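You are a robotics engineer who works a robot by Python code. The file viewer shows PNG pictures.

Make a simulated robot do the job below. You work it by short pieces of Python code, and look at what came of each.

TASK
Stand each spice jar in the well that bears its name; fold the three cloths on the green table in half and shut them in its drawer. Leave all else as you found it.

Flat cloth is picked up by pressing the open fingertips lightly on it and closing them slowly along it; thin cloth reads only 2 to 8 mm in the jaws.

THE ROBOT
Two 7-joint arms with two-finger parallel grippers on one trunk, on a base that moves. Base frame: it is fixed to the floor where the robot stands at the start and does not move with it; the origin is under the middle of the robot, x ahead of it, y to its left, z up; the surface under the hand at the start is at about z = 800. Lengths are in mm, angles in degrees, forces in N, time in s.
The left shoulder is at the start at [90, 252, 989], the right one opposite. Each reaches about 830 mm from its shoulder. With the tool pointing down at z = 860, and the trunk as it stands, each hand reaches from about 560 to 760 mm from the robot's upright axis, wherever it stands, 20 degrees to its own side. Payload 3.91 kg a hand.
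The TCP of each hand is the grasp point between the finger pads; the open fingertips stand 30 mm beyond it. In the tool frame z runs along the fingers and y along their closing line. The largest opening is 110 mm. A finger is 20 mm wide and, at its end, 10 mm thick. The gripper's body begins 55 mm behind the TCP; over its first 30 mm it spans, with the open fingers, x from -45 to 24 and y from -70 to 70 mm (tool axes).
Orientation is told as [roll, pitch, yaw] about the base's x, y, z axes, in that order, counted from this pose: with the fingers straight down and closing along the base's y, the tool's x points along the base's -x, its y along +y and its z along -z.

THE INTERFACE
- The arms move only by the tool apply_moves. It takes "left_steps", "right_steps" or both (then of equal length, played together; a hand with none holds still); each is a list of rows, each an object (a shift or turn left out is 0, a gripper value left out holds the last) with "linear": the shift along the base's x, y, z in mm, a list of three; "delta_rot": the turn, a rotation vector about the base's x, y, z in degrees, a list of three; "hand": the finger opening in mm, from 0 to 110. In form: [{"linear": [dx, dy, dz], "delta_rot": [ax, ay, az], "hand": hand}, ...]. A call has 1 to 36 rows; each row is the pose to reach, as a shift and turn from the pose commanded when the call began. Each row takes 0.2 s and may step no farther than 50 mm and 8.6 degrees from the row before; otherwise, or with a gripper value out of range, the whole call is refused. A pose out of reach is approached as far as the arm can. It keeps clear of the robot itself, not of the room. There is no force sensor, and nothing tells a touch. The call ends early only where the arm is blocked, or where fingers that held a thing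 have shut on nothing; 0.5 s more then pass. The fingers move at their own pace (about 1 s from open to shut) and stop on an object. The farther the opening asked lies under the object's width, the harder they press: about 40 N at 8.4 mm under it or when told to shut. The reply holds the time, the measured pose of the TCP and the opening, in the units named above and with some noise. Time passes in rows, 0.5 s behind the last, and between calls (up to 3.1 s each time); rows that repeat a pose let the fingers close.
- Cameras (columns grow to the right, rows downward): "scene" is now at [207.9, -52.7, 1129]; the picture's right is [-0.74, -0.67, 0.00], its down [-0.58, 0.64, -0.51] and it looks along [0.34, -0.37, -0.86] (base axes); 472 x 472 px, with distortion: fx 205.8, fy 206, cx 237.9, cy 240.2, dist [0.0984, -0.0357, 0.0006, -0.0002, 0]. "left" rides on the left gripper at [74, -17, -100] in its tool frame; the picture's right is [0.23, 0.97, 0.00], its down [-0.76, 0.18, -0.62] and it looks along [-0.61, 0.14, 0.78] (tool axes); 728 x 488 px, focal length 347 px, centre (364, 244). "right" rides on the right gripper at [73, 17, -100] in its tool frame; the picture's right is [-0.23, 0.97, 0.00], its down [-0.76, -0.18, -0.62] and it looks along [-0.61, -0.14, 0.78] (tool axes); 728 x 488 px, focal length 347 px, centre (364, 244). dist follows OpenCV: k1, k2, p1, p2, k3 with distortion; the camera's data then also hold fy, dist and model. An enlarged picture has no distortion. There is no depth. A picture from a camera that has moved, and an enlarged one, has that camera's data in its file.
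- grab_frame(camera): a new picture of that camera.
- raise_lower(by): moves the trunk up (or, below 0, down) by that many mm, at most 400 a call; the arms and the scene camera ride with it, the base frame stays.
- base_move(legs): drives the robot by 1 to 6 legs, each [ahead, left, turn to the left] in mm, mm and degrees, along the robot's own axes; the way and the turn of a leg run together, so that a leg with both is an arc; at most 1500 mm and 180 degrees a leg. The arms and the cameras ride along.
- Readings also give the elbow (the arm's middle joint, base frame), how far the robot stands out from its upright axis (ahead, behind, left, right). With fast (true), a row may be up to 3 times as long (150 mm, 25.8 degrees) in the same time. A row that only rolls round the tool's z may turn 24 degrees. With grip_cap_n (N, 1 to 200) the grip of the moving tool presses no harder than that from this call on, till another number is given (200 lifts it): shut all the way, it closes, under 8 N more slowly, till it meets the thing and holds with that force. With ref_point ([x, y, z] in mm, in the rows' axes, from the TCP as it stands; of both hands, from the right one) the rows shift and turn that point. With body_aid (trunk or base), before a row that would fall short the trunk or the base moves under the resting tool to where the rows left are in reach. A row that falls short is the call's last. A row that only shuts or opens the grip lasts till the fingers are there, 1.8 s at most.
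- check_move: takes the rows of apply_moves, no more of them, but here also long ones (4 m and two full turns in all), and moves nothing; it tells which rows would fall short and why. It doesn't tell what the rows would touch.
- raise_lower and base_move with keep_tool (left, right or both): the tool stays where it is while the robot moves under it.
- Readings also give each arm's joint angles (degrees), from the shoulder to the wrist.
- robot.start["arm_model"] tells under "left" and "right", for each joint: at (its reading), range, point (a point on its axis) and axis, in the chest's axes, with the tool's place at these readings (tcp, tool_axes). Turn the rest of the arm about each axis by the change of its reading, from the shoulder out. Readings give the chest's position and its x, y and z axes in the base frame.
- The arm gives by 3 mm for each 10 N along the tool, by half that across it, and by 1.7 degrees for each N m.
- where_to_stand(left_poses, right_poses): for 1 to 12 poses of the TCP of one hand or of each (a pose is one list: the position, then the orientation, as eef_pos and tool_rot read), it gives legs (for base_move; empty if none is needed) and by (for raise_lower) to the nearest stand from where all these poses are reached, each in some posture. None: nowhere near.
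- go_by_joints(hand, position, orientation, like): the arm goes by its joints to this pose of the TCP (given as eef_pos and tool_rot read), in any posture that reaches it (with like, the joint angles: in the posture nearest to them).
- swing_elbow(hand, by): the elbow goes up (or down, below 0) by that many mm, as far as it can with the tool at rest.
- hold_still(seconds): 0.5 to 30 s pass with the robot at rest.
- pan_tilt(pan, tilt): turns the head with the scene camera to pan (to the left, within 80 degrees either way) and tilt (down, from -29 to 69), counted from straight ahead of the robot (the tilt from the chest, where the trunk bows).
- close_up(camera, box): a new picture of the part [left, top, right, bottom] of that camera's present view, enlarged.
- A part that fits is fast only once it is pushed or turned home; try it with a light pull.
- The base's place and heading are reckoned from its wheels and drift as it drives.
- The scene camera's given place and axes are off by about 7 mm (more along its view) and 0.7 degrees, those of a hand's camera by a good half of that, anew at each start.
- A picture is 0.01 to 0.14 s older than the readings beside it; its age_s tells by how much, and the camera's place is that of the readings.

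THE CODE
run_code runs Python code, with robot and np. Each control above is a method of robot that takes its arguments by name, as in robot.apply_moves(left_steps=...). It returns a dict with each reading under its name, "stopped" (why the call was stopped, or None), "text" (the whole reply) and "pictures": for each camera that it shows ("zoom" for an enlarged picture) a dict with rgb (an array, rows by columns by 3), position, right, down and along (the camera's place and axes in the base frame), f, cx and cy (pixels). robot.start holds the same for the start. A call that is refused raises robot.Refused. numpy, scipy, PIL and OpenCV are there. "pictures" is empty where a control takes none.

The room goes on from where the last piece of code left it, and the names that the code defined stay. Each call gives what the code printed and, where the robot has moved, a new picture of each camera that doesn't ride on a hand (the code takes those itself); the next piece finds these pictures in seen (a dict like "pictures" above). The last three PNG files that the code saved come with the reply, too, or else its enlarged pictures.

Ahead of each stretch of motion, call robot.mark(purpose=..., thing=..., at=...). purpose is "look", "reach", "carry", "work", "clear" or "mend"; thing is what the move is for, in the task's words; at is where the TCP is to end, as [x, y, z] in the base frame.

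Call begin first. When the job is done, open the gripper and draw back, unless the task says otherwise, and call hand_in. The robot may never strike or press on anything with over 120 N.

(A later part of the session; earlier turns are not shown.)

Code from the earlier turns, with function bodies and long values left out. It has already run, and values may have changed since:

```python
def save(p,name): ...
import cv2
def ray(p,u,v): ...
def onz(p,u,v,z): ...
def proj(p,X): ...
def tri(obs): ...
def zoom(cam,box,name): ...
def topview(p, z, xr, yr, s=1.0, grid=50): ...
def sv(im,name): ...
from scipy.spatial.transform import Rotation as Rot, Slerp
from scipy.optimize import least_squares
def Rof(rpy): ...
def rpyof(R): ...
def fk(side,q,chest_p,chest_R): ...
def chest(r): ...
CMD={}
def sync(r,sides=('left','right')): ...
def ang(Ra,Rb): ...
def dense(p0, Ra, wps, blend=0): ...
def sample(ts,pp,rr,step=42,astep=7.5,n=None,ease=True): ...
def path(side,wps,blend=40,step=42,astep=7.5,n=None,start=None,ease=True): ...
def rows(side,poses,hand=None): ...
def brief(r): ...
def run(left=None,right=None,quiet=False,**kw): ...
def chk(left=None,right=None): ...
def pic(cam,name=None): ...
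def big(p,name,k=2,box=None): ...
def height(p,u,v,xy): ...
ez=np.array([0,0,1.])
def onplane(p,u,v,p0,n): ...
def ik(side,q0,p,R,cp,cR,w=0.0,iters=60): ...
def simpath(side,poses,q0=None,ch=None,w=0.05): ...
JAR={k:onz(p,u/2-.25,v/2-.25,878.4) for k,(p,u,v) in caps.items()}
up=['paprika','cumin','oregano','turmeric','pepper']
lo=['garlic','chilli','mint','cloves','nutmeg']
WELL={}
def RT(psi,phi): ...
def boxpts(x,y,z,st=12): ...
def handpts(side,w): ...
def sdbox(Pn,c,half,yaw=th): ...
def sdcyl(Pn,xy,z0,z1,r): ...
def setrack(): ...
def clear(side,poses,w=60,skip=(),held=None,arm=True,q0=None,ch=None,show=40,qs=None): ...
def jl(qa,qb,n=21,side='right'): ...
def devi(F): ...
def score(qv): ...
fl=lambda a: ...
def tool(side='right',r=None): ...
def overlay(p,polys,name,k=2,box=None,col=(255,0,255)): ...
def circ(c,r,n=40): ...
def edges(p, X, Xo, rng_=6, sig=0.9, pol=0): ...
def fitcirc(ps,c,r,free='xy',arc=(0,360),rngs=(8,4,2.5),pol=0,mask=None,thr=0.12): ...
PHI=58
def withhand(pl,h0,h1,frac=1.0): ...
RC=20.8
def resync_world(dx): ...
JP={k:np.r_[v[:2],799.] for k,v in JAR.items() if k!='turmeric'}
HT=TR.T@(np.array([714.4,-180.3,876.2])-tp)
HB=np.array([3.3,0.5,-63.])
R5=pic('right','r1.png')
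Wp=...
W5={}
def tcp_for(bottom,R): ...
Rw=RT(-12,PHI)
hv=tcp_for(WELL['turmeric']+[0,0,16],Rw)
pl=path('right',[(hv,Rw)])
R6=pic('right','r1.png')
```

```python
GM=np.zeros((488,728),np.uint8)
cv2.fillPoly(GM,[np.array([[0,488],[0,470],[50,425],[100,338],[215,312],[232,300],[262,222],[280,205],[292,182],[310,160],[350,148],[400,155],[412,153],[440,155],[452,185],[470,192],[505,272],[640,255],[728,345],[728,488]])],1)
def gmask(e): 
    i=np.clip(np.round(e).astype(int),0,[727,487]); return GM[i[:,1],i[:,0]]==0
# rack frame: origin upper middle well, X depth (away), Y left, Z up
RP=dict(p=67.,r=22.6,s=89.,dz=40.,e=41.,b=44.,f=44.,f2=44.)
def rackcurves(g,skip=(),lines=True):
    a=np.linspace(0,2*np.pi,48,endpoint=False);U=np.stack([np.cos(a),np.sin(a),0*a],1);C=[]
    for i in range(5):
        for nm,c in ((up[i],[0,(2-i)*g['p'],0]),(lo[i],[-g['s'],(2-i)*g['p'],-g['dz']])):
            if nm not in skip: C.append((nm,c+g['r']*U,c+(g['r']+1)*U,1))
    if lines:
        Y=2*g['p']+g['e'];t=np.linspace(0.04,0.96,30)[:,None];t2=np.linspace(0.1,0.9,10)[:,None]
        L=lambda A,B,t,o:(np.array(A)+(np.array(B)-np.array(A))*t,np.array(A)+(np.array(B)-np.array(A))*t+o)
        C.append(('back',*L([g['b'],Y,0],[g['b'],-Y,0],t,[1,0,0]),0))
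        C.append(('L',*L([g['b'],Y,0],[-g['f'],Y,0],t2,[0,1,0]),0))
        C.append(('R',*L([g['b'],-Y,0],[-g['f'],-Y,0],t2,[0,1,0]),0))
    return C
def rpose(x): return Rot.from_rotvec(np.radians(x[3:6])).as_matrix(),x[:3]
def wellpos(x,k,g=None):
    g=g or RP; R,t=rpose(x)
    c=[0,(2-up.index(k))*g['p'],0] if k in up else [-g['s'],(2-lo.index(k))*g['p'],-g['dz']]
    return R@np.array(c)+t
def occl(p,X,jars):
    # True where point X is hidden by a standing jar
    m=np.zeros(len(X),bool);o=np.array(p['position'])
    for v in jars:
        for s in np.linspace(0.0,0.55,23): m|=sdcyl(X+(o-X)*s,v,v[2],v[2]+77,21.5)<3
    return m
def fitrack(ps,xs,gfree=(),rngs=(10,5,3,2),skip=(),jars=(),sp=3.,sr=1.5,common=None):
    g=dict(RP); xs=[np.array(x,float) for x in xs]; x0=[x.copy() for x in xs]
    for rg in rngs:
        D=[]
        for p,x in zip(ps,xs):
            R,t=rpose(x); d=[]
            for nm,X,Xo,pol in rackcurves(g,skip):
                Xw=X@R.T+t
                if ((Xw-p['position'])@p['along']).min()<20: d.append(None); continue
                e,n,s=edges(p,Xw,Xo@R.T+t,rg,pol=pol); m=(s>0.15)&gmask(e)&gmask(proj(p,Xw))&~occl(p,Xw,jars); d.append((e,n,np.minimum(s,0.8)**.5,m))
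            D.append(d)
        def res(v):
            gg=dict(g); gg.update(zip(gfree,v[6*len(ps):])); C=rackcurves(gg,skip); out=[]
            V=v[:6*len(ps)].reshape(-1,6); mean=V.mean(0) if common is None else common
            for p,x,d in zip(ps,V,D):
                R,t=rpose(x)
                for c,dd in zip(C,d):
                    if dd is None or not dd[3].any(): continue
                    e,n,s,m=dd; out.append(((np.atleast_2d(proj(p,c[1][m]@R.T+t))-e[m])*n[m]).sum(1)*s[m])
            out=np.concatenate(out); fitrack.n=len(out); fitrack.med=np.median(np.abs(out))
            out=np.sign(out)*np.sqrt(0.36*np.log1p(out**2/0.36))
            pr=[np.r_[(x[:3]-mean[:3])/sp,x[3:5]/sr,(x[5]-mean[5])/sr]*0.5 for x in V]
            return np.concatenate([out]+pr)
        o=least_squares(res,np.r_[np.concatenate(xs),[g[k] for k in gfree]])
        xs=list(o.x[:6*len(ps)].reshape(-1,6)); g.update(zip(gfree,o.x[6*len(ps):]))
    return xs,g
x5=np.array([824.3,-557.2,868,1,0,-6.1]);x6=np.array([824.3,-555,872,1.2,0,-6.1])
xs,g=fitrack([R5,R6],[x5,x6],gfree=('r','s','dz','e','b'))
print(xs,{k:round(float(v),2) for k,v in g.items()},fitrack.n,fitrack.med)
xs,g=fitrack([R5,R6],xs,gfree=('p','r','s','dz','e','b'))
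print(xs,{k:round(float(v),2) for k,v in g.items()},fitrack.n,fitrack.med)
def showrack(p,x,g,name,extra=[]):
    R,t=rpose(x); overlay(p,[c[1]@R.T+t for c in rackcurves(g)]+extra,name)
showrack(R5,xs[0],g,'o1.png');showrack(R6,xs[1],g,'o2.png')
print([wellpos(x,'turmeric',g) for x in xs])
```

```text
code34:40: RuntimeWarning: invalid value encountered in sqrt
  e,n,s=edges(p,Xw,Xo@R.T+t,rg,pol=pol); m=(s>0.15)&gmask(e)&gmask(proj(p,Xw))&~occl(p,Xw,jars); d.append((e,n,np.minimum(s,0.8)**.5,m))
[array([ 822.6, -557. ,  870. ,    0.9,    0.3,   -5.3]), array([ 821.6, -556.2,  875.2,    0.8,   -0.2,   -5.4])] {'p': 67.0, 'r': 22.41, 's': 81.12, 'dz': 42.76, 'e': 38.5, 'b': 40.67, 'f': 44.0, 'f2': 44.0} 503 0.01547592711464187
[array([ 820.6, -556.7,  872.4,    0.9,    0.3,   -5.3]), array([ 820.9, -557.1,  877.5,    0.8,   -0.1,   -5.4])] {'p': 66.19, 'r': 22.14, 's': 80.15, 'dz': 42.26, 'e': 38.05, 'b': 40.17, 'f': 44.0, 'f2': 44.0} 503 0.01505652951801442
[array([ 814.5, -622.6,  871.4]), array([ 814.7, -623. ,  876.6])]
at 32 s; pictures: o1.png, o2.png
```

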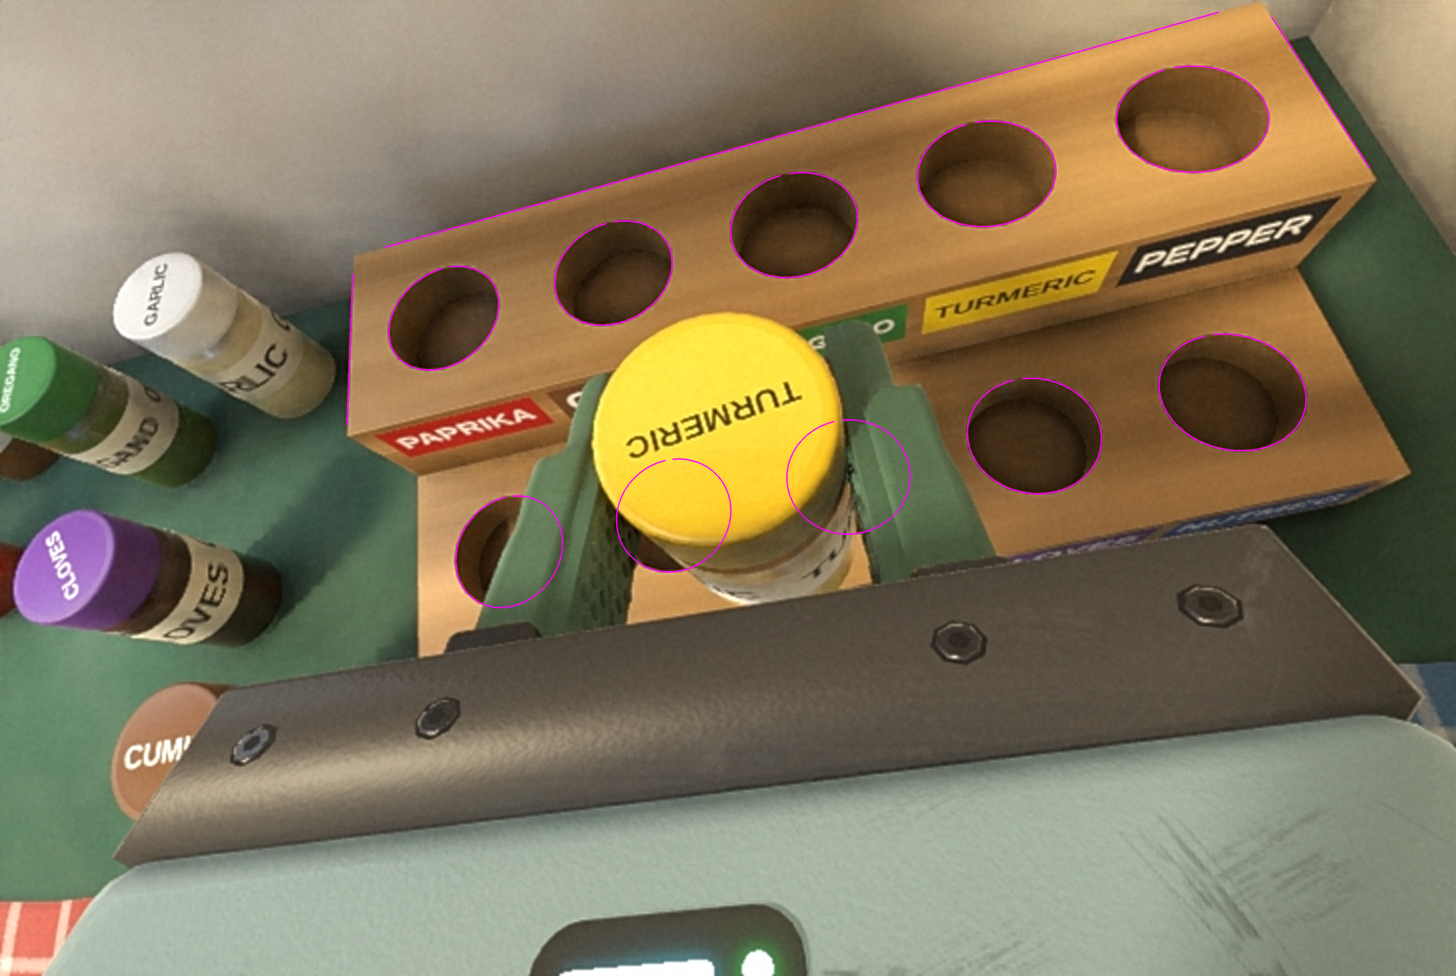

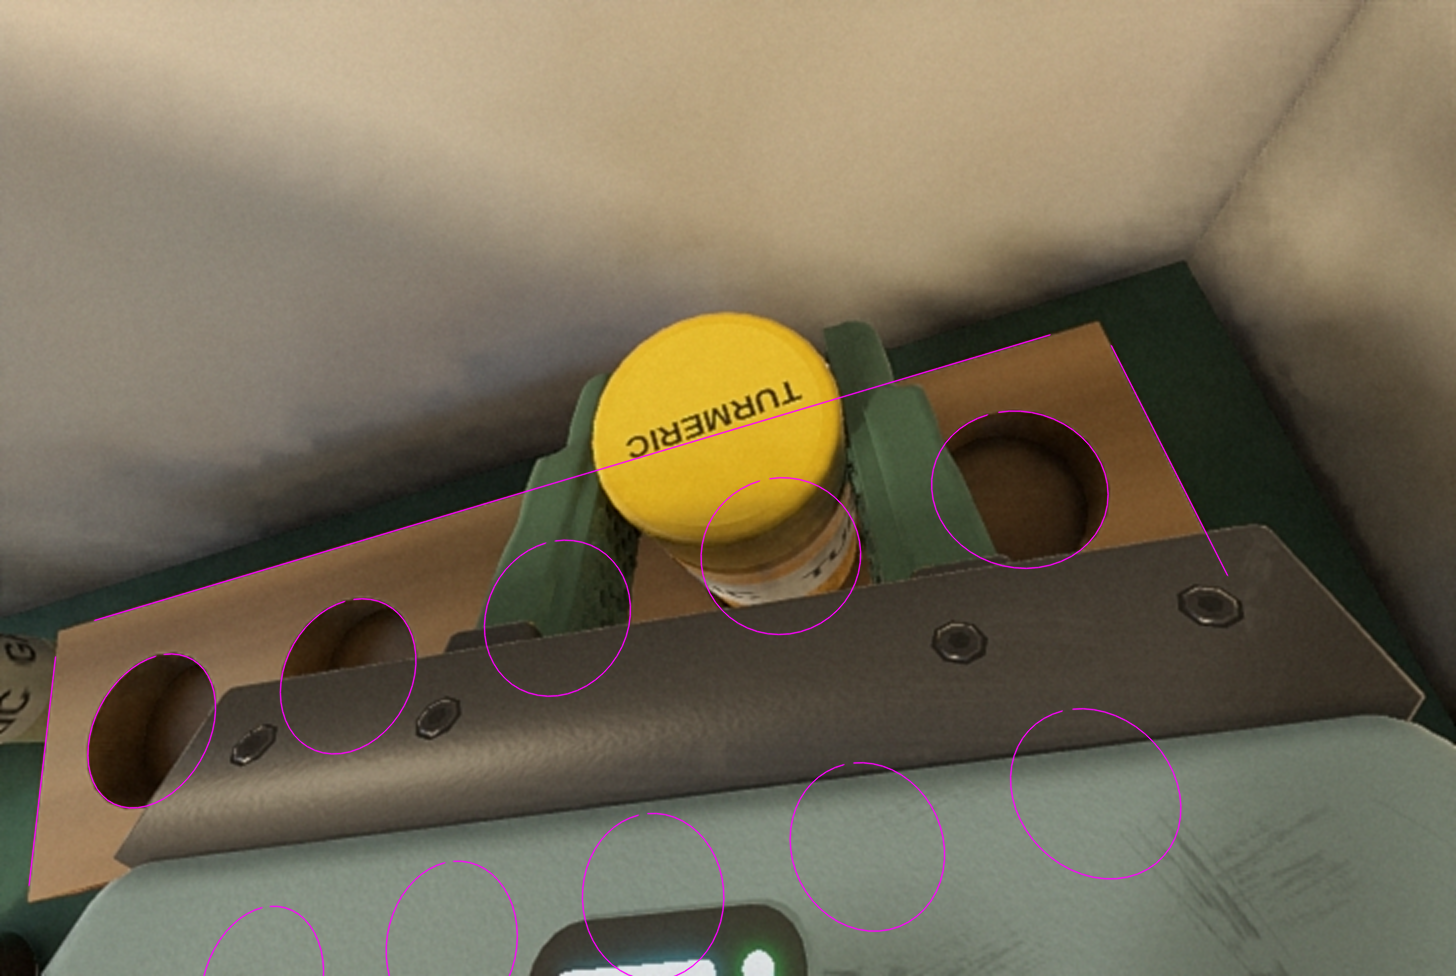

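```python
RP.update(p=66.7,r=22.31,s=80.75,dz=42.5,e=38.3,b=40.5,f=40.5)
xs,g=fitrack([R6],[xs[1]]); x6=xs[0]; print(x6,wellpos(x6,'turmeric'))
tp,TR=tool(); print('jar top',tp+TR@HT)
f=fitcirc(R6,tp+TR@HT,RC,'xyz');print(f)
Zt=zoom('scene',[295,170,375,250],'z1.png'); big(Zt,'z1.png')
Zh=zoom('right',[270,140,480,320],'z2.png')
```

```text
[ 821.3 -556.5  876.1    0.8   -0.    -5.4] [ 815.  -622.9  875.2]
jar top [ 817.2 -624.2  960.7]
(array([ 817.1, -623.9,  960.6,   20.8]), 72, 0.22018985113883172)
at 32 s; pictures: z1.png, z2.png
```

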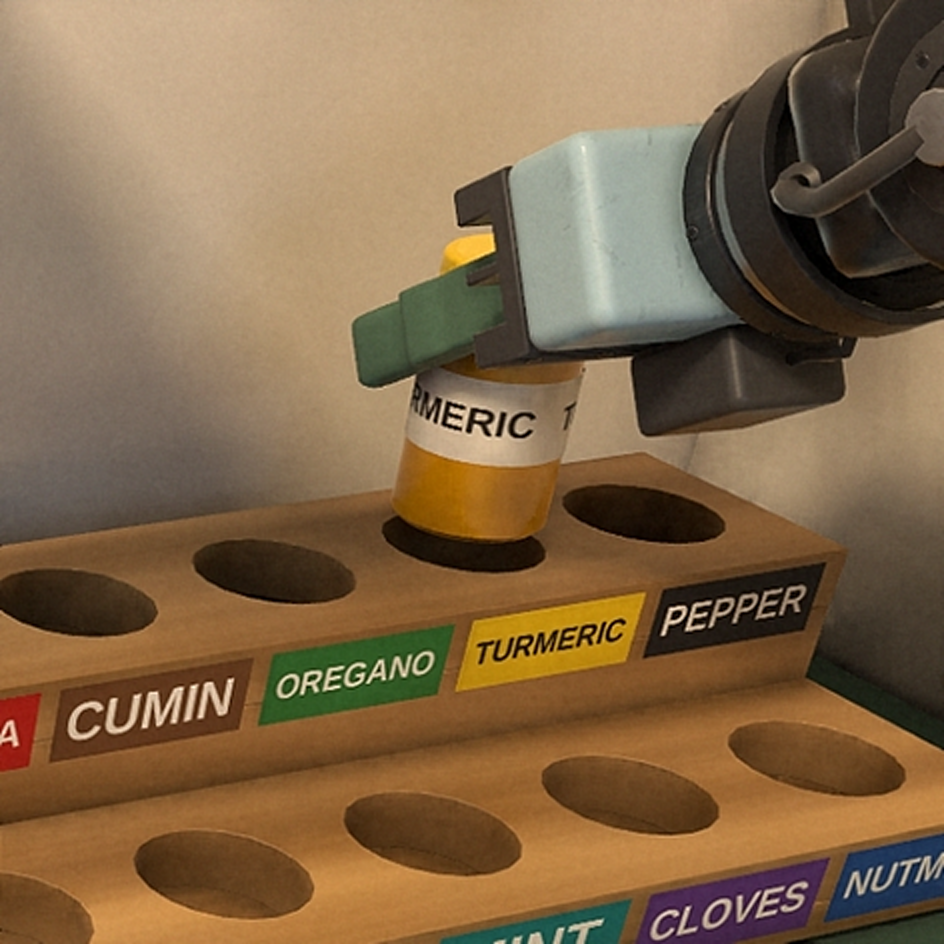

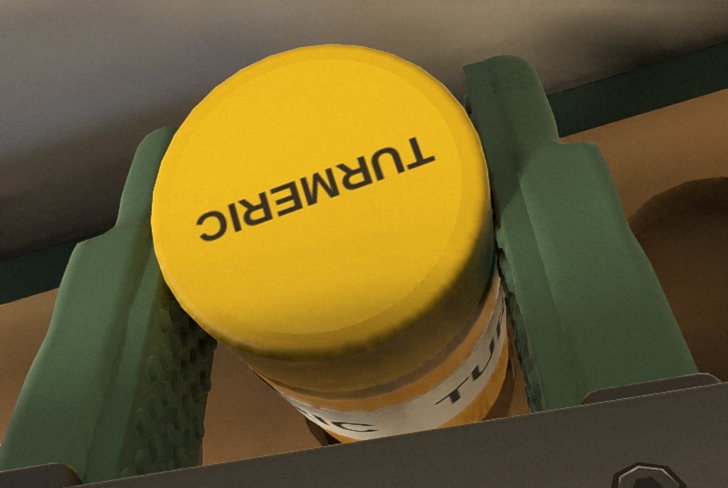

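```python
w=fitcirc(Zt,onz(Zt,464/2,543/2,872),22.4,'xyr',arc=(50,230),pol=1,rngs=(5,3,2)); print('well',w)
w2=fitcirc(Zt,onz(Zt,644/2,514/2,872),22.4,'xyr',pol=1,rngs=(5,3,2)); print('pepper',w2)
w3=fitcirc(Zt,onz(Zt,274/2,571/2,872),22.4,'xyr',pol=1,rngs=(5,3,2)); print('oregano',w3)
wc=(w2[0][:3]+w3[0][:3])/2; print(wc)
# jar silhouette edges in Zt
d=wc-Zt['position'];d[2]=0;d/=np.linalg.norm(d);lat=np.cross(ez,d)
for h in (14,22,30,40,50):
    out=[]
    for sg in (1,-1):
        X=np.array([wc+lat*sg*21.2+ez*z for z in np.linspace(h-2,h+2,5)])
        e,n,s=edges(Zt,X,X+lat*sg,6); out.append(np.median([(onplane(Zt,*ee,wc,d)-wc)@lat for ee in e]))
    print(h,np.round(out,2),round(np.mean(out),2))
print('lat',lat.round(2)*100, 'hand-cam offset along lat',(np.array([817.1,-623.9,0])-wellpos(x6,'turmeric'))@lat)
so=wc-wellpos(x6,'turmeric'); print('scene offset',so)
for uv in [(645,432),(632,360),(845,395),(735,412),(480,367),(527,364)]:
    print(uv,[ (TR.T@(onplane(Zt,uv[0]/2,uv[1]/2,tp+so+TR[:,1]*y,TR[:,1])-tp-so)) for y in (-70,-25,25)])
```

```text
well (array([ 817.5, -640. ,  872. ,   22.8]), 72, 0.02169851025788267)
pepper (array([ 810. , -707.2,  872. ,   22.9]), 72, 0.04299398800431309)
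oregano (array([ 825.2, -572.7,  872. ,   22.8]), 72, 0.21580814455147557)
[ 817.6 -640.   872. ]
14 [ 21.9 -20. ] 0.95
22 [ 22.  -20.7] 0.68
30 [ 22.7 -20.6] 1.09
40 [ 23.  -20.3] 1.35
50 [ 22.8 -20.6] 1.14
lat [78. 63. -0.] hand-cam offset along lat 0.9667946538163236
scene offset [  2.6 -17.1  -3.2]
(645, 432) [array([ -54.8,  -70. , -123. ]), array([-47.4, -25. , -69.8]), array([-39.1,  25. , -10.8])]
(632, 360) [array([ -37.7,  -70. , -121.8]), array([-28.4, -25. , -68.6]), array([-18.1,  25. ,  -9.4])]
(845, 395) [array([ -58.9,  -70. , -180.6]), array([ -51.9,  -25. , -133.6]), array([-44.1,  25. , -81.5])]
(735, 412) [array([ -56. ,  -70. , -150.5]), array([ -48.7,  -25. , -100.3]), array([-40.6,  25. , -44.6])]
(480, 367) [array([-27.2, -70. , -69.6]), array([-16.8, -25. , -10.7]), array([-5.2, 25. , 54.7])]
(527, 364) [array([-30.4, -70. , -86.7]), array([-20.4, -25. , -29.7]), array([-9.2, 25. , 33.6])]
at 32 s; pictures: none, as the robot has not moved
```

```python
for k in ['cumin','oregano','turmeric','nutmeg']:
    c=wellpos(np.array([821.8,-556.8,870.9,0.9,0.3,-5.3]),k); print(k,fitcirc(R5,c-[0,0,22],22.3,'z',arc=(-70,10),rngs=(6,3,2),thr=0.03)[0]-np.r_[c,0])
tp,TR=tool()
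dl=wellpos(x6,'turmeric')-np.array([817.1,-623.9,960.6-77]); print(dl)
c0=CMD['right'][0].copy()
r=run(right=[(c0+[dl[0],dl[1],-3],Rw),(c0+dl+[0,0,-1],Rw),(c0+dl+[0,0,-6],Rw)])
print(tool()[0]-CMD['right'][0])
R7=pic('right','r1.png');tp,TR=tool()
f=fitcirc(R7,tp+TR@HT,RC,'xyz');print(TR.T@(f[0][:3]-tp),HT)
xs,g=fitrack([R7],[x6]);print(wellpos(xs[0],'turmeric'),f[0][:3]-[0,0,77])
Zt=zoom('scene',[295,170,375,250],'z1.png')
```

```text
cumin [  0.    0.  -19.   22.3]
oregano [  0.    0.  -18.8  22.3]
turmeric [  0.    0.  -24.2  22.3]
nutmeg [  0.    0.  -17.8  22.3]
[-2.1  1.  -8.4]
t=32.7 stop=None
 left [489.6, 288.8, 904.7] [0.1, 0.0, -45.1] w=110.0 q=[135.1, 66.7, -77.7, 129.2, -74.3, 103.3, -160.3] el=[336.8, 545.0, 1015.9]
 right [812.0, -622.7, 932.5] [-0.7, 57.9, 167.6] w=40.8 q=[116.8, 62.1, -63.0, 59.8, -111.1, 45.9, 9.2] el=[358.0, -534.1, 969.1]
 base [90.3, 2.6, -0.3] out [760.0, 320.0, 620.0, 660.0] chest [164.0, -0.4, 997.9] [0.8039, -0.0016, -0.5948]
[ 0.3  0.2 -0. ]
[13.9 -0.5 -4.9] [13.7 -0.5 -4.7]
[ 815.1 -623.4  874.3] [ 815.3 -623.   869.9]
at 33 s; pictures: scene, r1.png, z1.png
```

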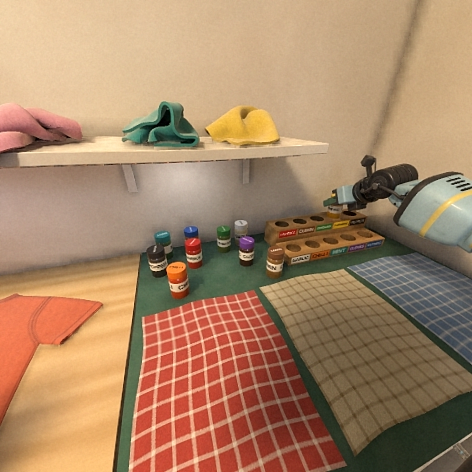

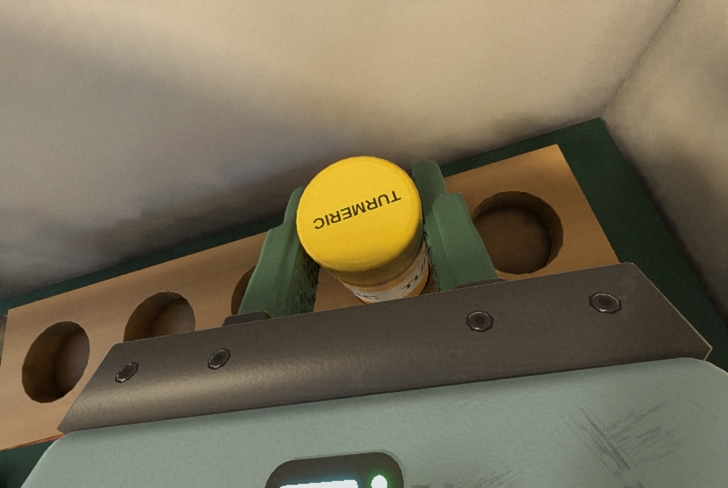

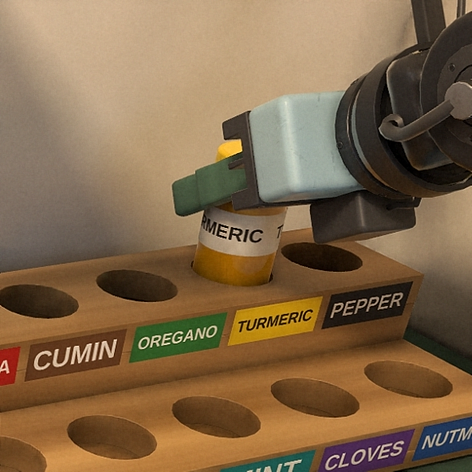

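```python
x7=xs[0]
Zw=zoom('right',[0,290,210,430],'z1.png')
Zw2=zoom('right',[450,170,600,290],'z2.png')
overlay(Zw,[circ(wellpos(x7,k)-[0,0,d_],22.3) for k in ('paprika','cumin') for d_ in (0,20,25)],'o1.png')
overlay(Zw2,[circ(wellpos(x7,k)-[0,0,d_],22.3) for k in ('pepper',) for d_ in (0,20,25)],'o2.png')
```

```text
at 33 s; pictures: z2.png, o1.png, o2.png
```

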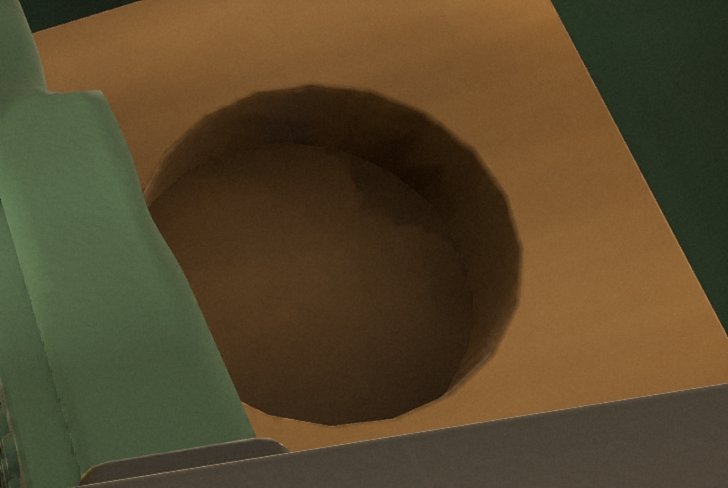

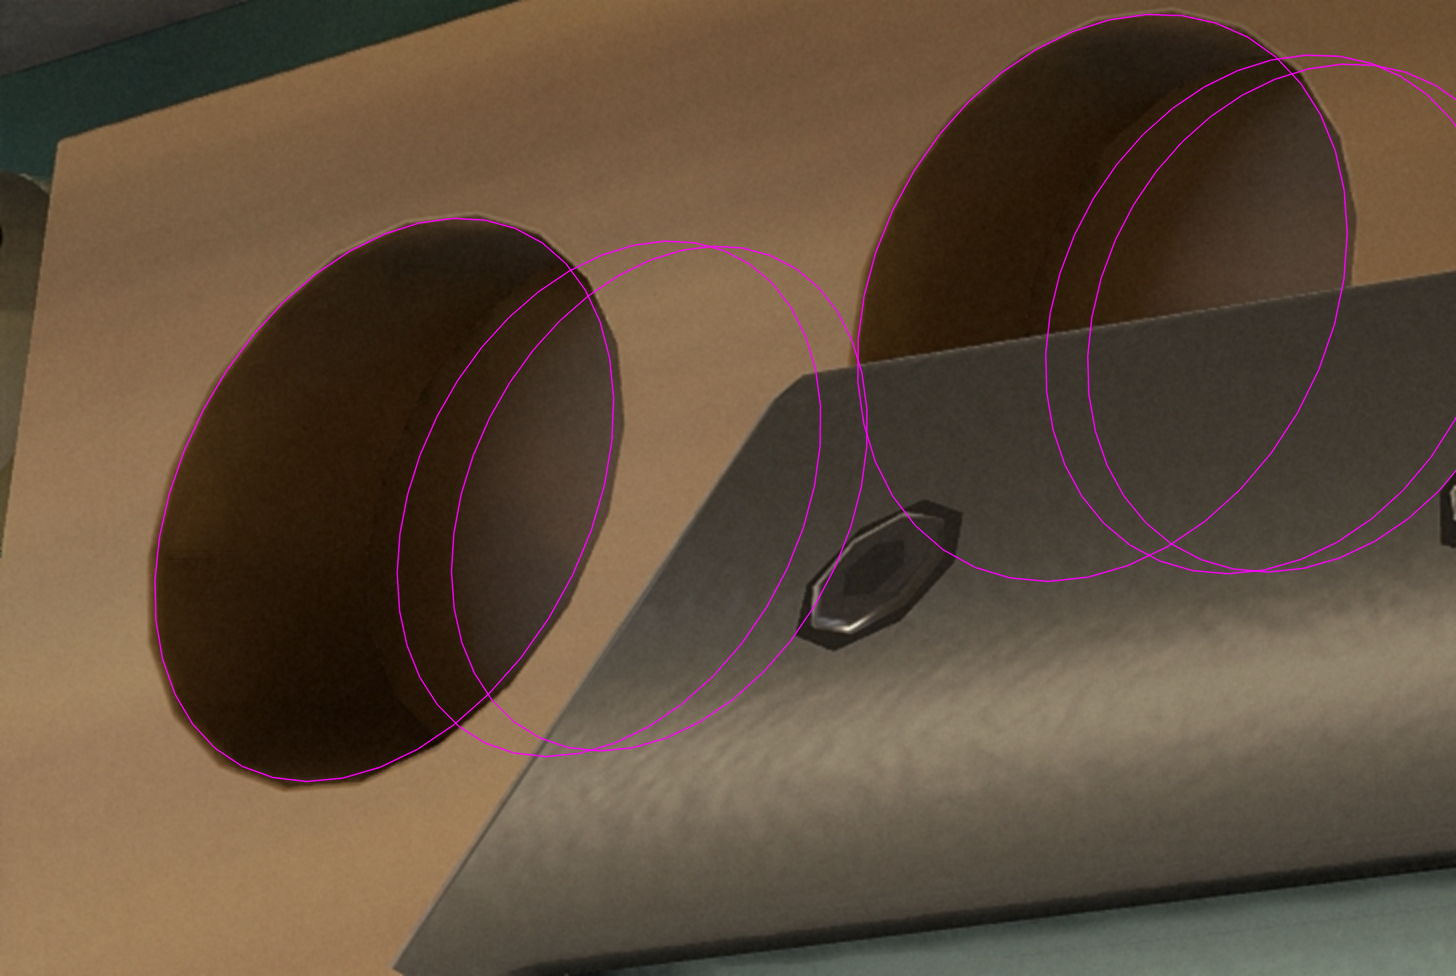

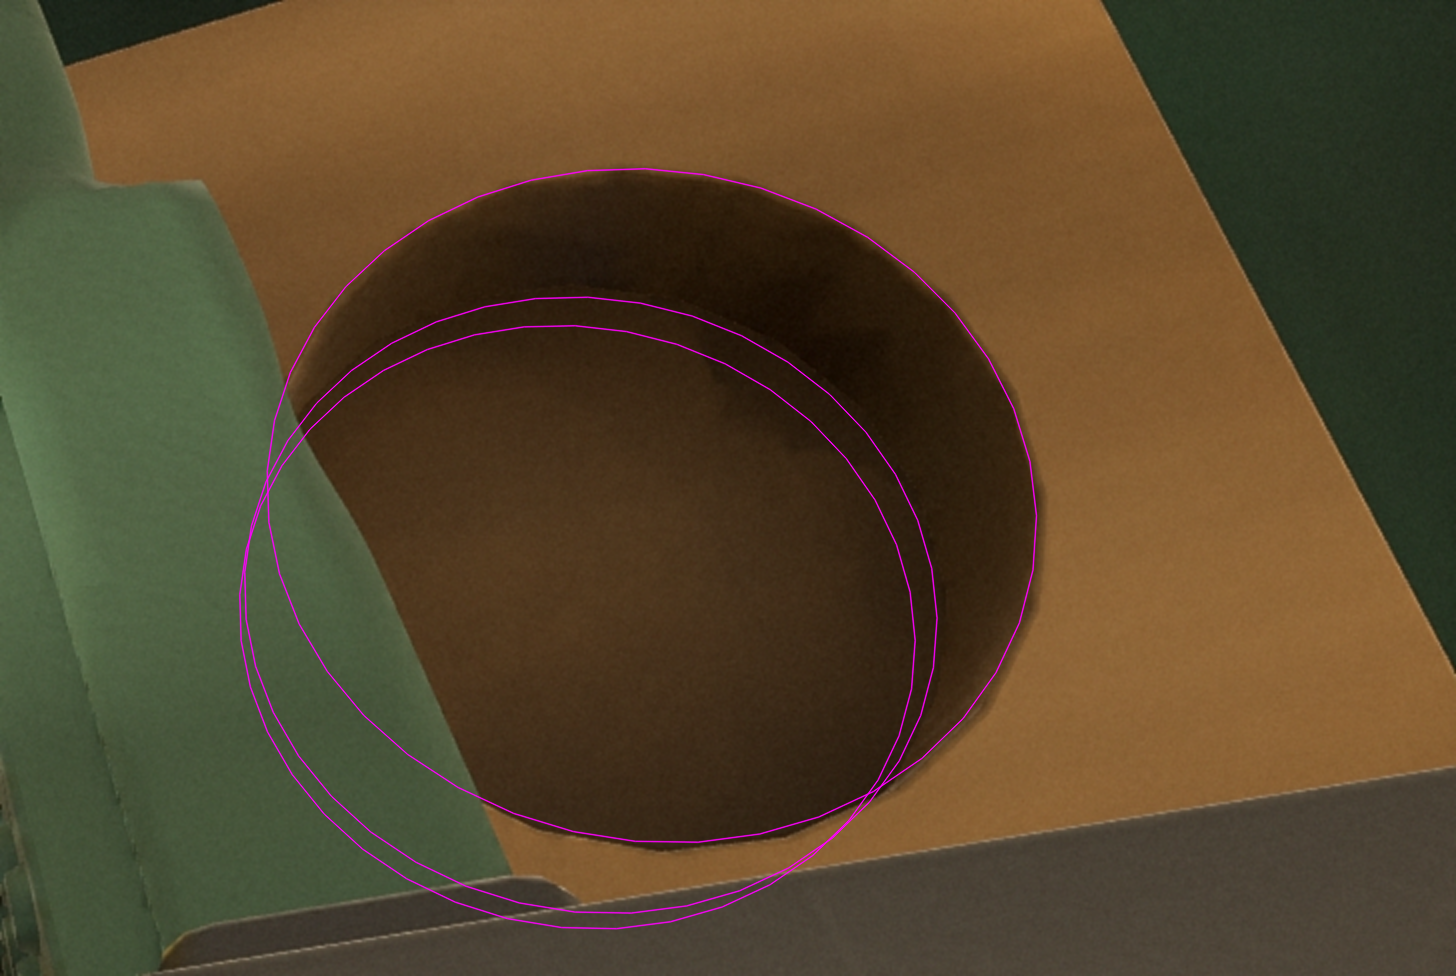

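```python
c0=CMD['right'][0].copy(); s_=c0-[0,0,14.5]
r=run(right=[(c0-[0,0,9],Rw),(s_,Rw)],quiet=True); print('seat err',tool()[0]-s_)
R8=pic('right');tp,TR=tool(); f=fitcirc(R8,tp+TR@HT,RC,'xyz');print(TR.T@(f[0][:3]-tp),HT); xs,g=fitrack([R8],[x7]);print(wellpos(xs[0],'turmeric')-(f[0][:3]-[0,0,77]))
RK=np.array([821.5,-556.8,872.5,0.85,0.1,-5.4])
for k in WELL: WELL[k]=wellpos(RK,k)
setrack()
JP['turmeric']=wellpos(xs[0],'turmeric')-[0,0,19]
Rg=RT(-6,PHI); g=np.array([704.8,-319,863.])-3*np.array([1,0,0])
pre=g-Rg[:,2]*65
pl=path('right',[(s_-Rw[:,2]*60,Rw,25),(np.array([665,-470,945.]),RT(-9,PHI),70),(np.array([625,-345,925.]),Rg,40),(pre,Rg)])
pl=[(s_,Rw,58)]+withhand(pl,58,66)
clear('right',pl);print(len(pl))
```

```text
seat err [ 0.3 -0.2  3.5]
[14.  -0.5 -5.1] [13.7 -0.5 -4.7]
[ 0.3 -0.4 15.8]
  ik err 0.0 q end [ 109.4   69.   -68.2  133.  -144.8   76.8   71.3]
  clear [(7.4, 'finger', 'jar_turmeric', 0), (21.1, 'finger', 'rackup', 0), (23.5, 'finger', 'jar_cumin', 11), (31.2, 'body', 'jar_turmeric', 0)]
12
at 34 s; pictures: scene
```

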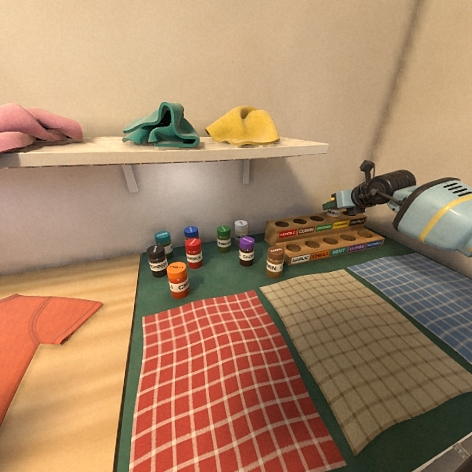

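```python
pl[0]=(s_+[0,0,3],Rw,58)
robot.mark(purpose="clear",thing="turmeric jar",at=fl(s_-Rw[:,2]*60))
r=run(right=[(s_+[0,0,3],Rw,28)]+pl[:3],quiet=True)
Ra=pic('right','r0.png')
robot.mark(purpose="reach",thing="cumin jar",at=fl(g))
r=run(right=pl[3:])
Rb=pic('right','r1.png')
print(fitcirc(Rb,JAR['cumin'],RC,'xyr'),fitcirc(Rb,JAR['cumin'],RC,'xyz'))
xs,g_=fitrack([Ra],[x7],jars=[JP['turmeric']]);w=wellpos(xs[0],'turmeric');print(w,fitcirc(Ra,w+[0,0,61],RC,'xyz'))
Zt=zoom('scene',[265,180,385,300],'z1.png')
```

```text
t=37.3 stop=None
 left [489.4, 288.8, 904.8] [0.1, 0.0, -45.1] w=110.0 q=[135.2, 66.6, -77.6, 129.2, -74.2, 103.5, -160.3] el=[336.8, 545.0, 1015.9]
 right [646.7, -313.0, 897.5] [-0.3, 57.9, 173.6] w=66.8 q=[109.1, 68.8, -67.7, 133.1, -144.6, 77.3, 71.3] el=[322.0, -553.2, 952.0]
 base [90.3, 2.6, -0.3] out [590.0, 320.0, 620.0, 620.0] chest [163.7, -0.4, 997.1] [0.8036, -0.0018, -0.5951]
(array([ 705. , -320.6,  876. ,   20.5]), 71, 0.16574913876434183) (array([ 706.6, -320.6,  873.9,   20.8]), 71, 0.16575026154874253)
[ 815.9 -623.2  872.5] (array([ 814.8, -623.5,  933.9,   20.8]), 71, 0.21071021838021045)
at 37 s; pictures: scene, r0.png, r1.png, z1.png
```

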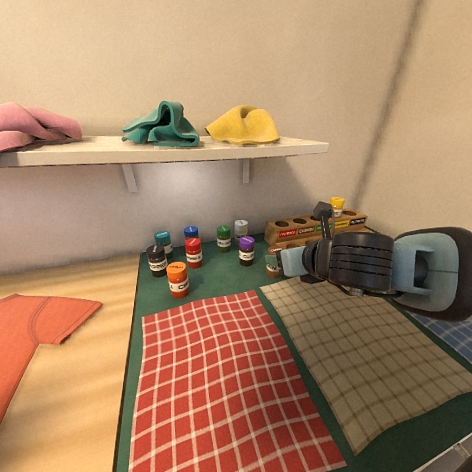

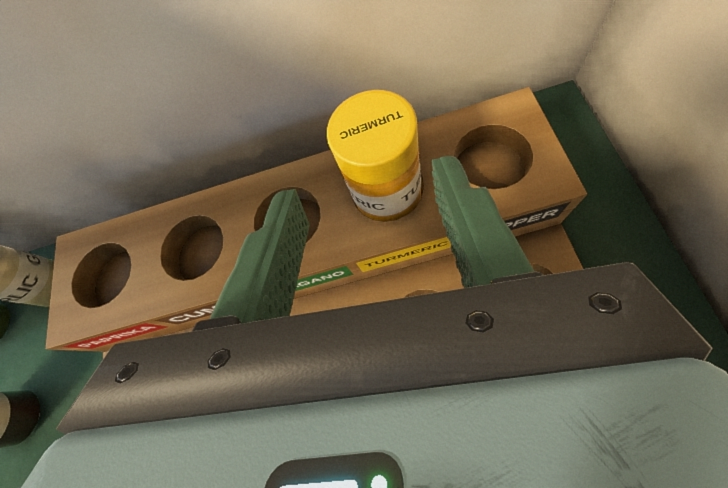

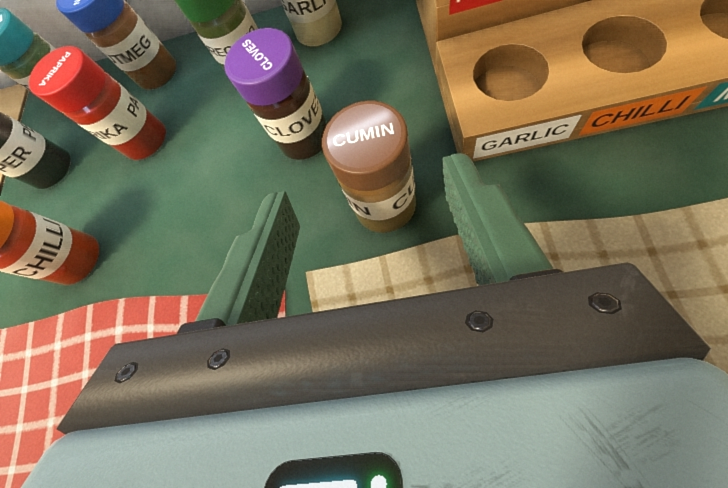

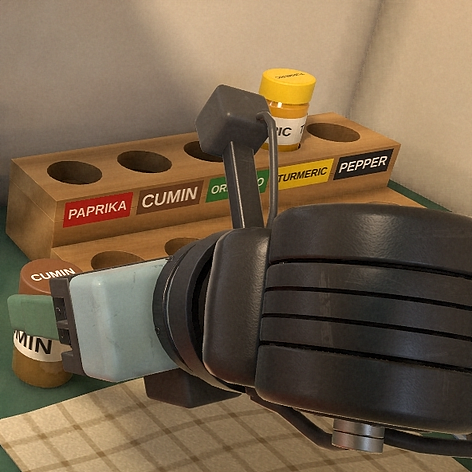

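```python
JP['turmeric']=WELL['turmeric']-[0,0,16]
PLACED=['turmeric']
def seejar(k,p=None,show=True):
    p=p or pic('right','r1.png')
    f=fitcirc(p,JAR[k],RC,'xyr',rngs=(12,6,3,2)); f2=fitcirc(p,f[0][:3],RC,'xyz',rngs=(3,2))
    if show: print(k,f,f2[0])
    return (f[0][:3]+f2[0][:3])/2,f
def grasp(k,c,Rg,back=3,w=66):
    global HT,HB
    hd=Rg[:,2].copy();hd[2]=0;hd/=np.linalg.norm(hd)
    g=np.r_[c[:2],c[2]-13.5]-back*hd
    pl=[(p,R,w) for p,R in path('right',[(g,Rg)],step=30)]
    clear('right',pl,w=w,show=15)
    robot.mark(purpose="reach",thing=k+" jar",at=fl(g))
    r=run(right=pl+[(g,Rg,28)],quiet=True)
    p=pic('right','r1.png'); tp,TR=tool()
    f=fitcirc(p,c,RC,'xyz',rngs=(10,5,3,2)); HT=TR.T@(f[0][:3]-tp); HB=f[0][:3]-tp-[0,0,77]
    print('width',r['right_width'],'HT',HT,f[1:],'elbow',r['right_elbow']); JP.pop(k)
    return p
def plan_carry(k,wps,psi,phi=None,h=13):
    Rw=RT(psi,phi or PHI); hv=tcp_for(WELL[k]+[0,0,h],Rw)
    pl=path('right',wps+[(hv,Rw)]); clear('right',pl,w=41,held=HB,show=30); print('rows',len(pl),'hover',hv); chk(right=pl)
    return pl
def carry(k,pl):
    robot.mark(purpose="carry",thing=k+" jar",at=fl(pl[-1][0]-[0,0,29]))
    r=run(right=pl,quiet=True); print('q',r['right_joint angles'],'elbow',r['right_elbow'],'err',tool()[0]-CMD['right'][0])
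    return aim(k)
def aim(k):
    p=pic('right','r1.png'); tp,TR=tool()
    f=fitcirc(p,tp+TR@HT,RC,'xyz',rngs=(5,3,2)); print('jar in hand moved',TR.T@(f[0][:3]-tp)-HT)
    xs,_=fitrack([p],[RK],jars=[JP[j] for j in JP],skip=PLACED,rngs=(14,10,5,3,2)); x=xs[0]
    top=0.5*(f[0][:3]+tp+TR@HT)
    dl=wellpos(x,k)-(top-[0,0,77]); print('rack',x,fitrack.n,round(fitrack.med,2),'corr',dl)
    showrack(p,x,RP,'o1.png',[circ(f[0][:3],RC)])
    return dl
import warnings; warnings.filterwarnings('ignore')
c,f=seejar('cumin',Rb)
grasp('cumin',c,Rg)
g=CMD['right'][0]
pl=plan_carry('cumin',[(g+[-5,-5,35],Rg,20),(np.array([715,-440,945.]),Rg,50)],-6)
```

```text
cumin (array([ 705. , -320.6,  876. ,   20.5]), 72, 0.15820619240240064) [ 706.3 -320.7  874.2   20.8]
  ik err 0.0 q end [ 107.6   63.9  -71.8  121.1 -149.4   69.2   69.5]
  clear [(7.2, 'finger', 'racklo', 3), (10.5, 'finger', 'jar_cumin', 1)]
width 41.2 HT [13.5 -1.  -3. ] (72, 0.25863806902181574) elbow [343.9, -538.0, 933.0]
  ik err 0.0 q end [ 118.7   59.8  -66.    77.8 -121.3   52.2   27. ]
  clear [(11.4, 'held', 'rackup', 5), (13.1, 'held', 'racklo', 1), (15.4, 'held', 'table', 0), (21.1, 'cam', 'shelf', 3), (29.4, 'finger', 'jar_cloves', 0), (29.7, 'finger', 'racklo', 0), (30.0, 'wrist', 'shelf', 5)]
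rows 8 hover [ 823.1 -491.   950.4]
every row is in reach
at 39 s; pictures: scene, r1.png
```

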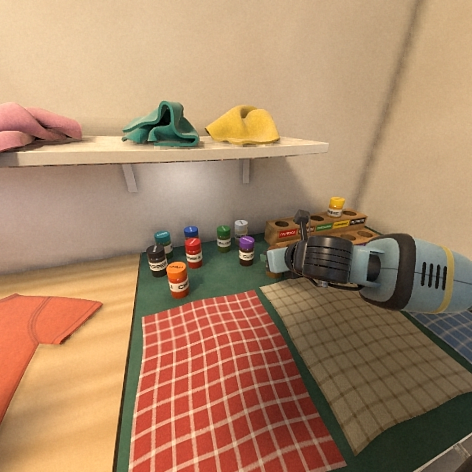

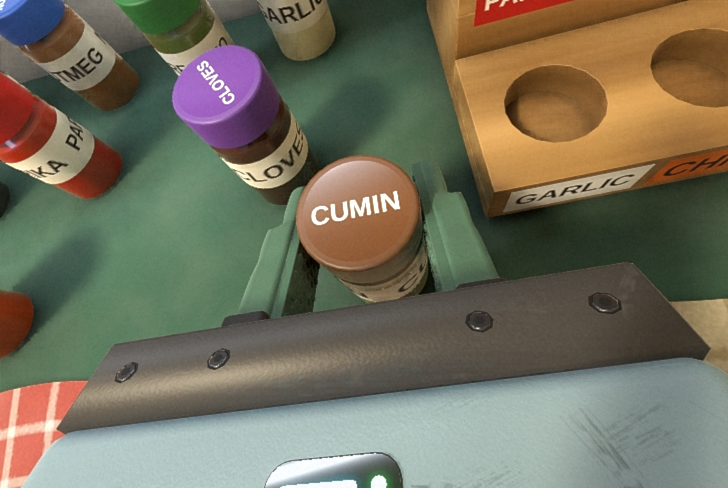

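```python
HT=np.array([13.6,-0.7,-3.9])
dl=carry('cumin',pl)
Zt=zoom('scene',[265,170,365,270],'z1.png')
```

```text
q [118.3, 59.8, -65.3, 77.8, -121.4, 52.4, 26.8] elbow [370.0, -527.1, 970.0] err [-0.  -0.2  0.5]
jar in hand moved [-0.2 -0.5  1.1]
rack [ 821.3 -557.4  872.7    1.     0.4   -5.3] 33 0.03 corr [ -0.1  -0.3 -13.3]
at 41 s; pictures: scene, r1.png, o1.png, z1.png
```

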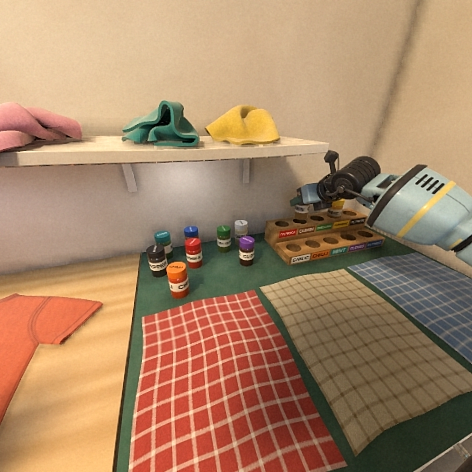

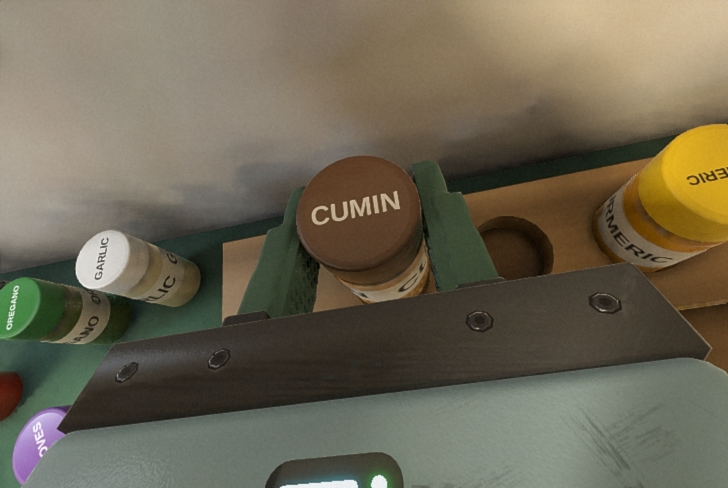

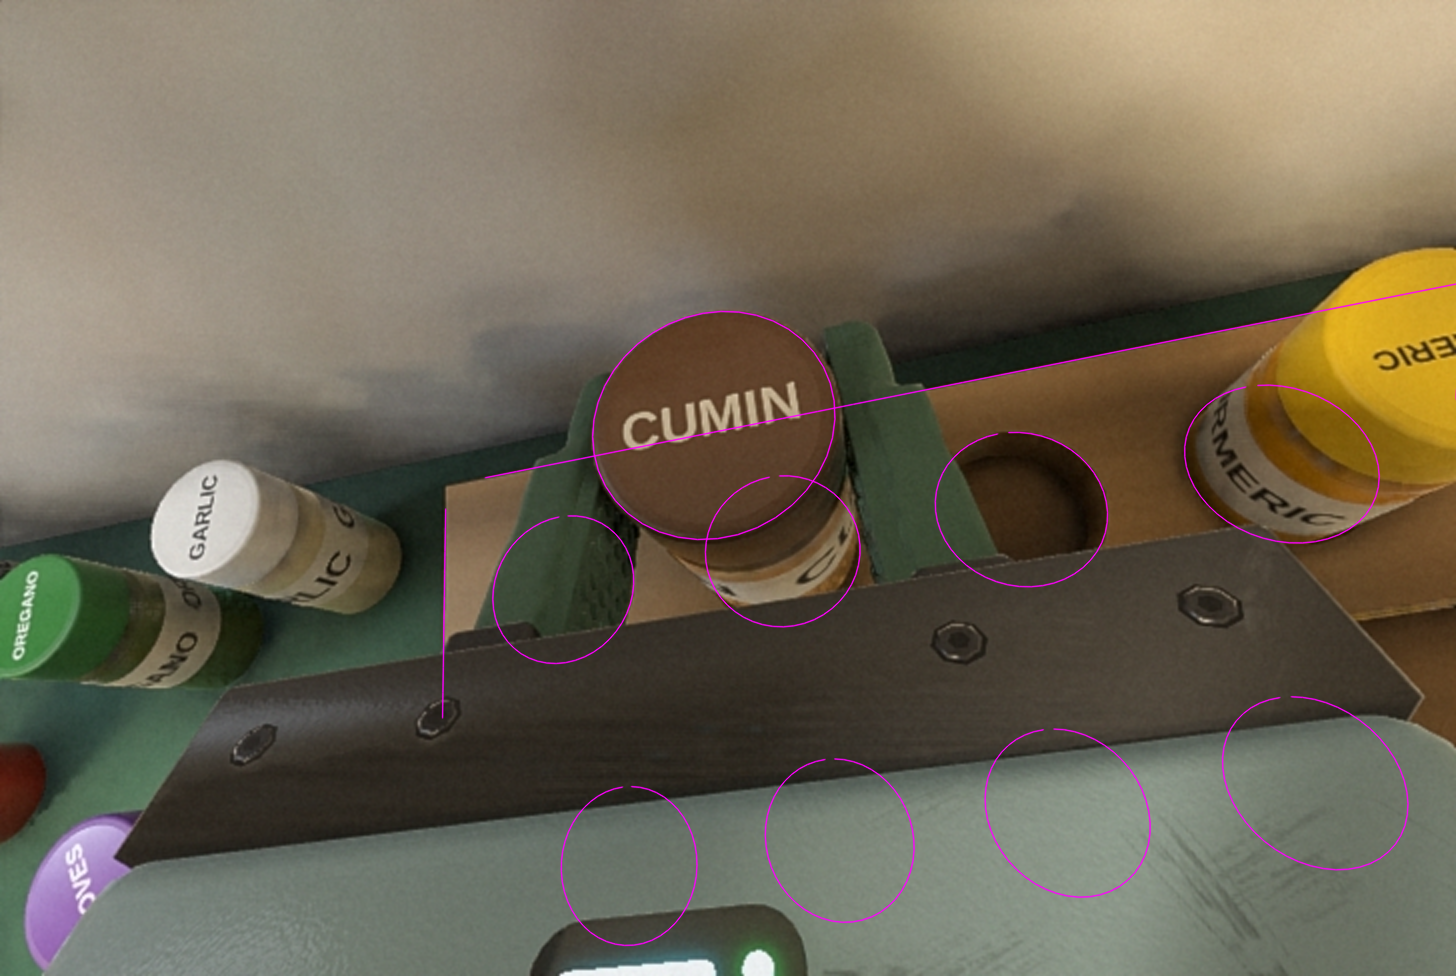

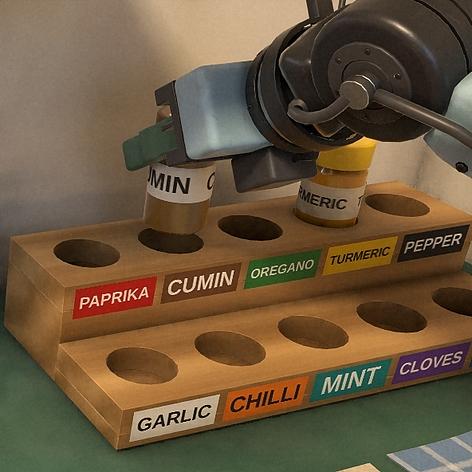

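```python
def seat(k,dl,depth=16.5):
    c0,Rw=CMD['right']; c0=c0.copy()
    ps=[(c0+[dl[0],dl[1],dl[2]*0.45],Rw),(c0+dl+[0,0,-1],Rw),(c0+dl+[0,0,-9],Rw),(c0+dl+[0,0,-depth],Rw)]
    r=run(right=ps,quiet=True); e=tool()[0]-CMD['right'][0]
    p=pic('right','r1.png'); tp,TR=tool(); f=fitcirc(p,tp+TR@HT,RC,'xyz',rngs=(5,3,2)); mv=TR.T@(f[0][:3]-tp)-HT
    print('seat err',e,'jar moved in hand',mv); return np.linalg.norm(e)<4 and np.linalg.norm(mv)<3
def refreshjars(p,names):
    for k in names:
        f=fitcirc(p,JAR[k],RC,'xyr',rngs=(14,8,4,2)); print(k,JAR[k],'->',f)
def release_and_go(k,nxt,wps,psi,w0=54,w1=64,phi=None,stand=65,back=60,go=True):
    s_,Rw=CMD['right']; s_=s_.copy()
    JP[k]=WELL[k]-[0,0,16]
    if k not in PLACED: PLACED.append(k)
    Rg=RT(psi,phi or PHI); g=np.r_[JAR[nxt][:2],862.5]; pre=g-Rg[:,2]*stand
    b=s_-Rw[:,2]*back
    pl=path('right',[(b,Rw,20)]+wps+[(pre,Rg)])
    nb=next(i for i,p in enumerate(pl) if np.linalg.norm(p[0]-s_)>back-5)+1
    pl=[(s_,Rw,w0)]+[(p,R,w0) for p,R in pl[:nb]]+withhand(pl[nb:],w0,w1)
    out=clear('right',pl,show=30); print('rows',len(pl)); c=chk(right=pl)
    return pl,Rg
def rungo(k,nxt,pl):
    robot.mark(purpose="clear",thing=k+" jar",at=fl(pl[2][0]))
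    r=run(right=pl[:1],quiet=True) if False else None
    robot.mark(purpose="reach",thing=nxt+" jar, after letting go of the "+k+" jar",at=fl(np.r_[JAR[nxt][:2],862.5]))
    r=run(right=pl,quiet=True); print('q',r['right_joint angles'],'elbow',r['right_elbow'],'w',r['right_width'])
ok=seat('cumin',dl); print(ok)
refreshjars(Rb,['cloves','paprika'])
JAR['cloves']=np.array([783,-272,876.]);JP['cloves']=np.r_[JAR['cloves'][:2],799]
pl,Rg=release_and_go('cumin','cloves',[(np.array([715,-420,940.]),RT(-6,PHI),40),(np.array([700,-300,910.]),RT(-2,PHI),30)],0)
```

```text
seat err [0.6 0.  0.7] jar moved in hand [-0.6 -0.4  1. ]
True
cloves [ 780.7 -276.2  876. ] -> (array([ 780.5, -275. ,  876. ,   20.6]), 72, 0.20477006117816576)
paprika [ 836.  -134.9  876. ] -> (array([ 832.2, -135.3,  876. ,   21. ]), 72, 0.19955206573753725)
  ik err 0.0 q end [ 113.2   56.5  -71.4  116.6 -143.7   69.8   63.5]
  clear [(4.2, 'finger', 'jar_cumin', 0), (14.4, 'cam', 'shelf', 5), (21.8, 'finger', 'jar_cloves', 9), (23.8, 'finger', 'rackup', 0)]
rows 10
every row is in reach
at 42 s; pictures: scene, r1.png
```

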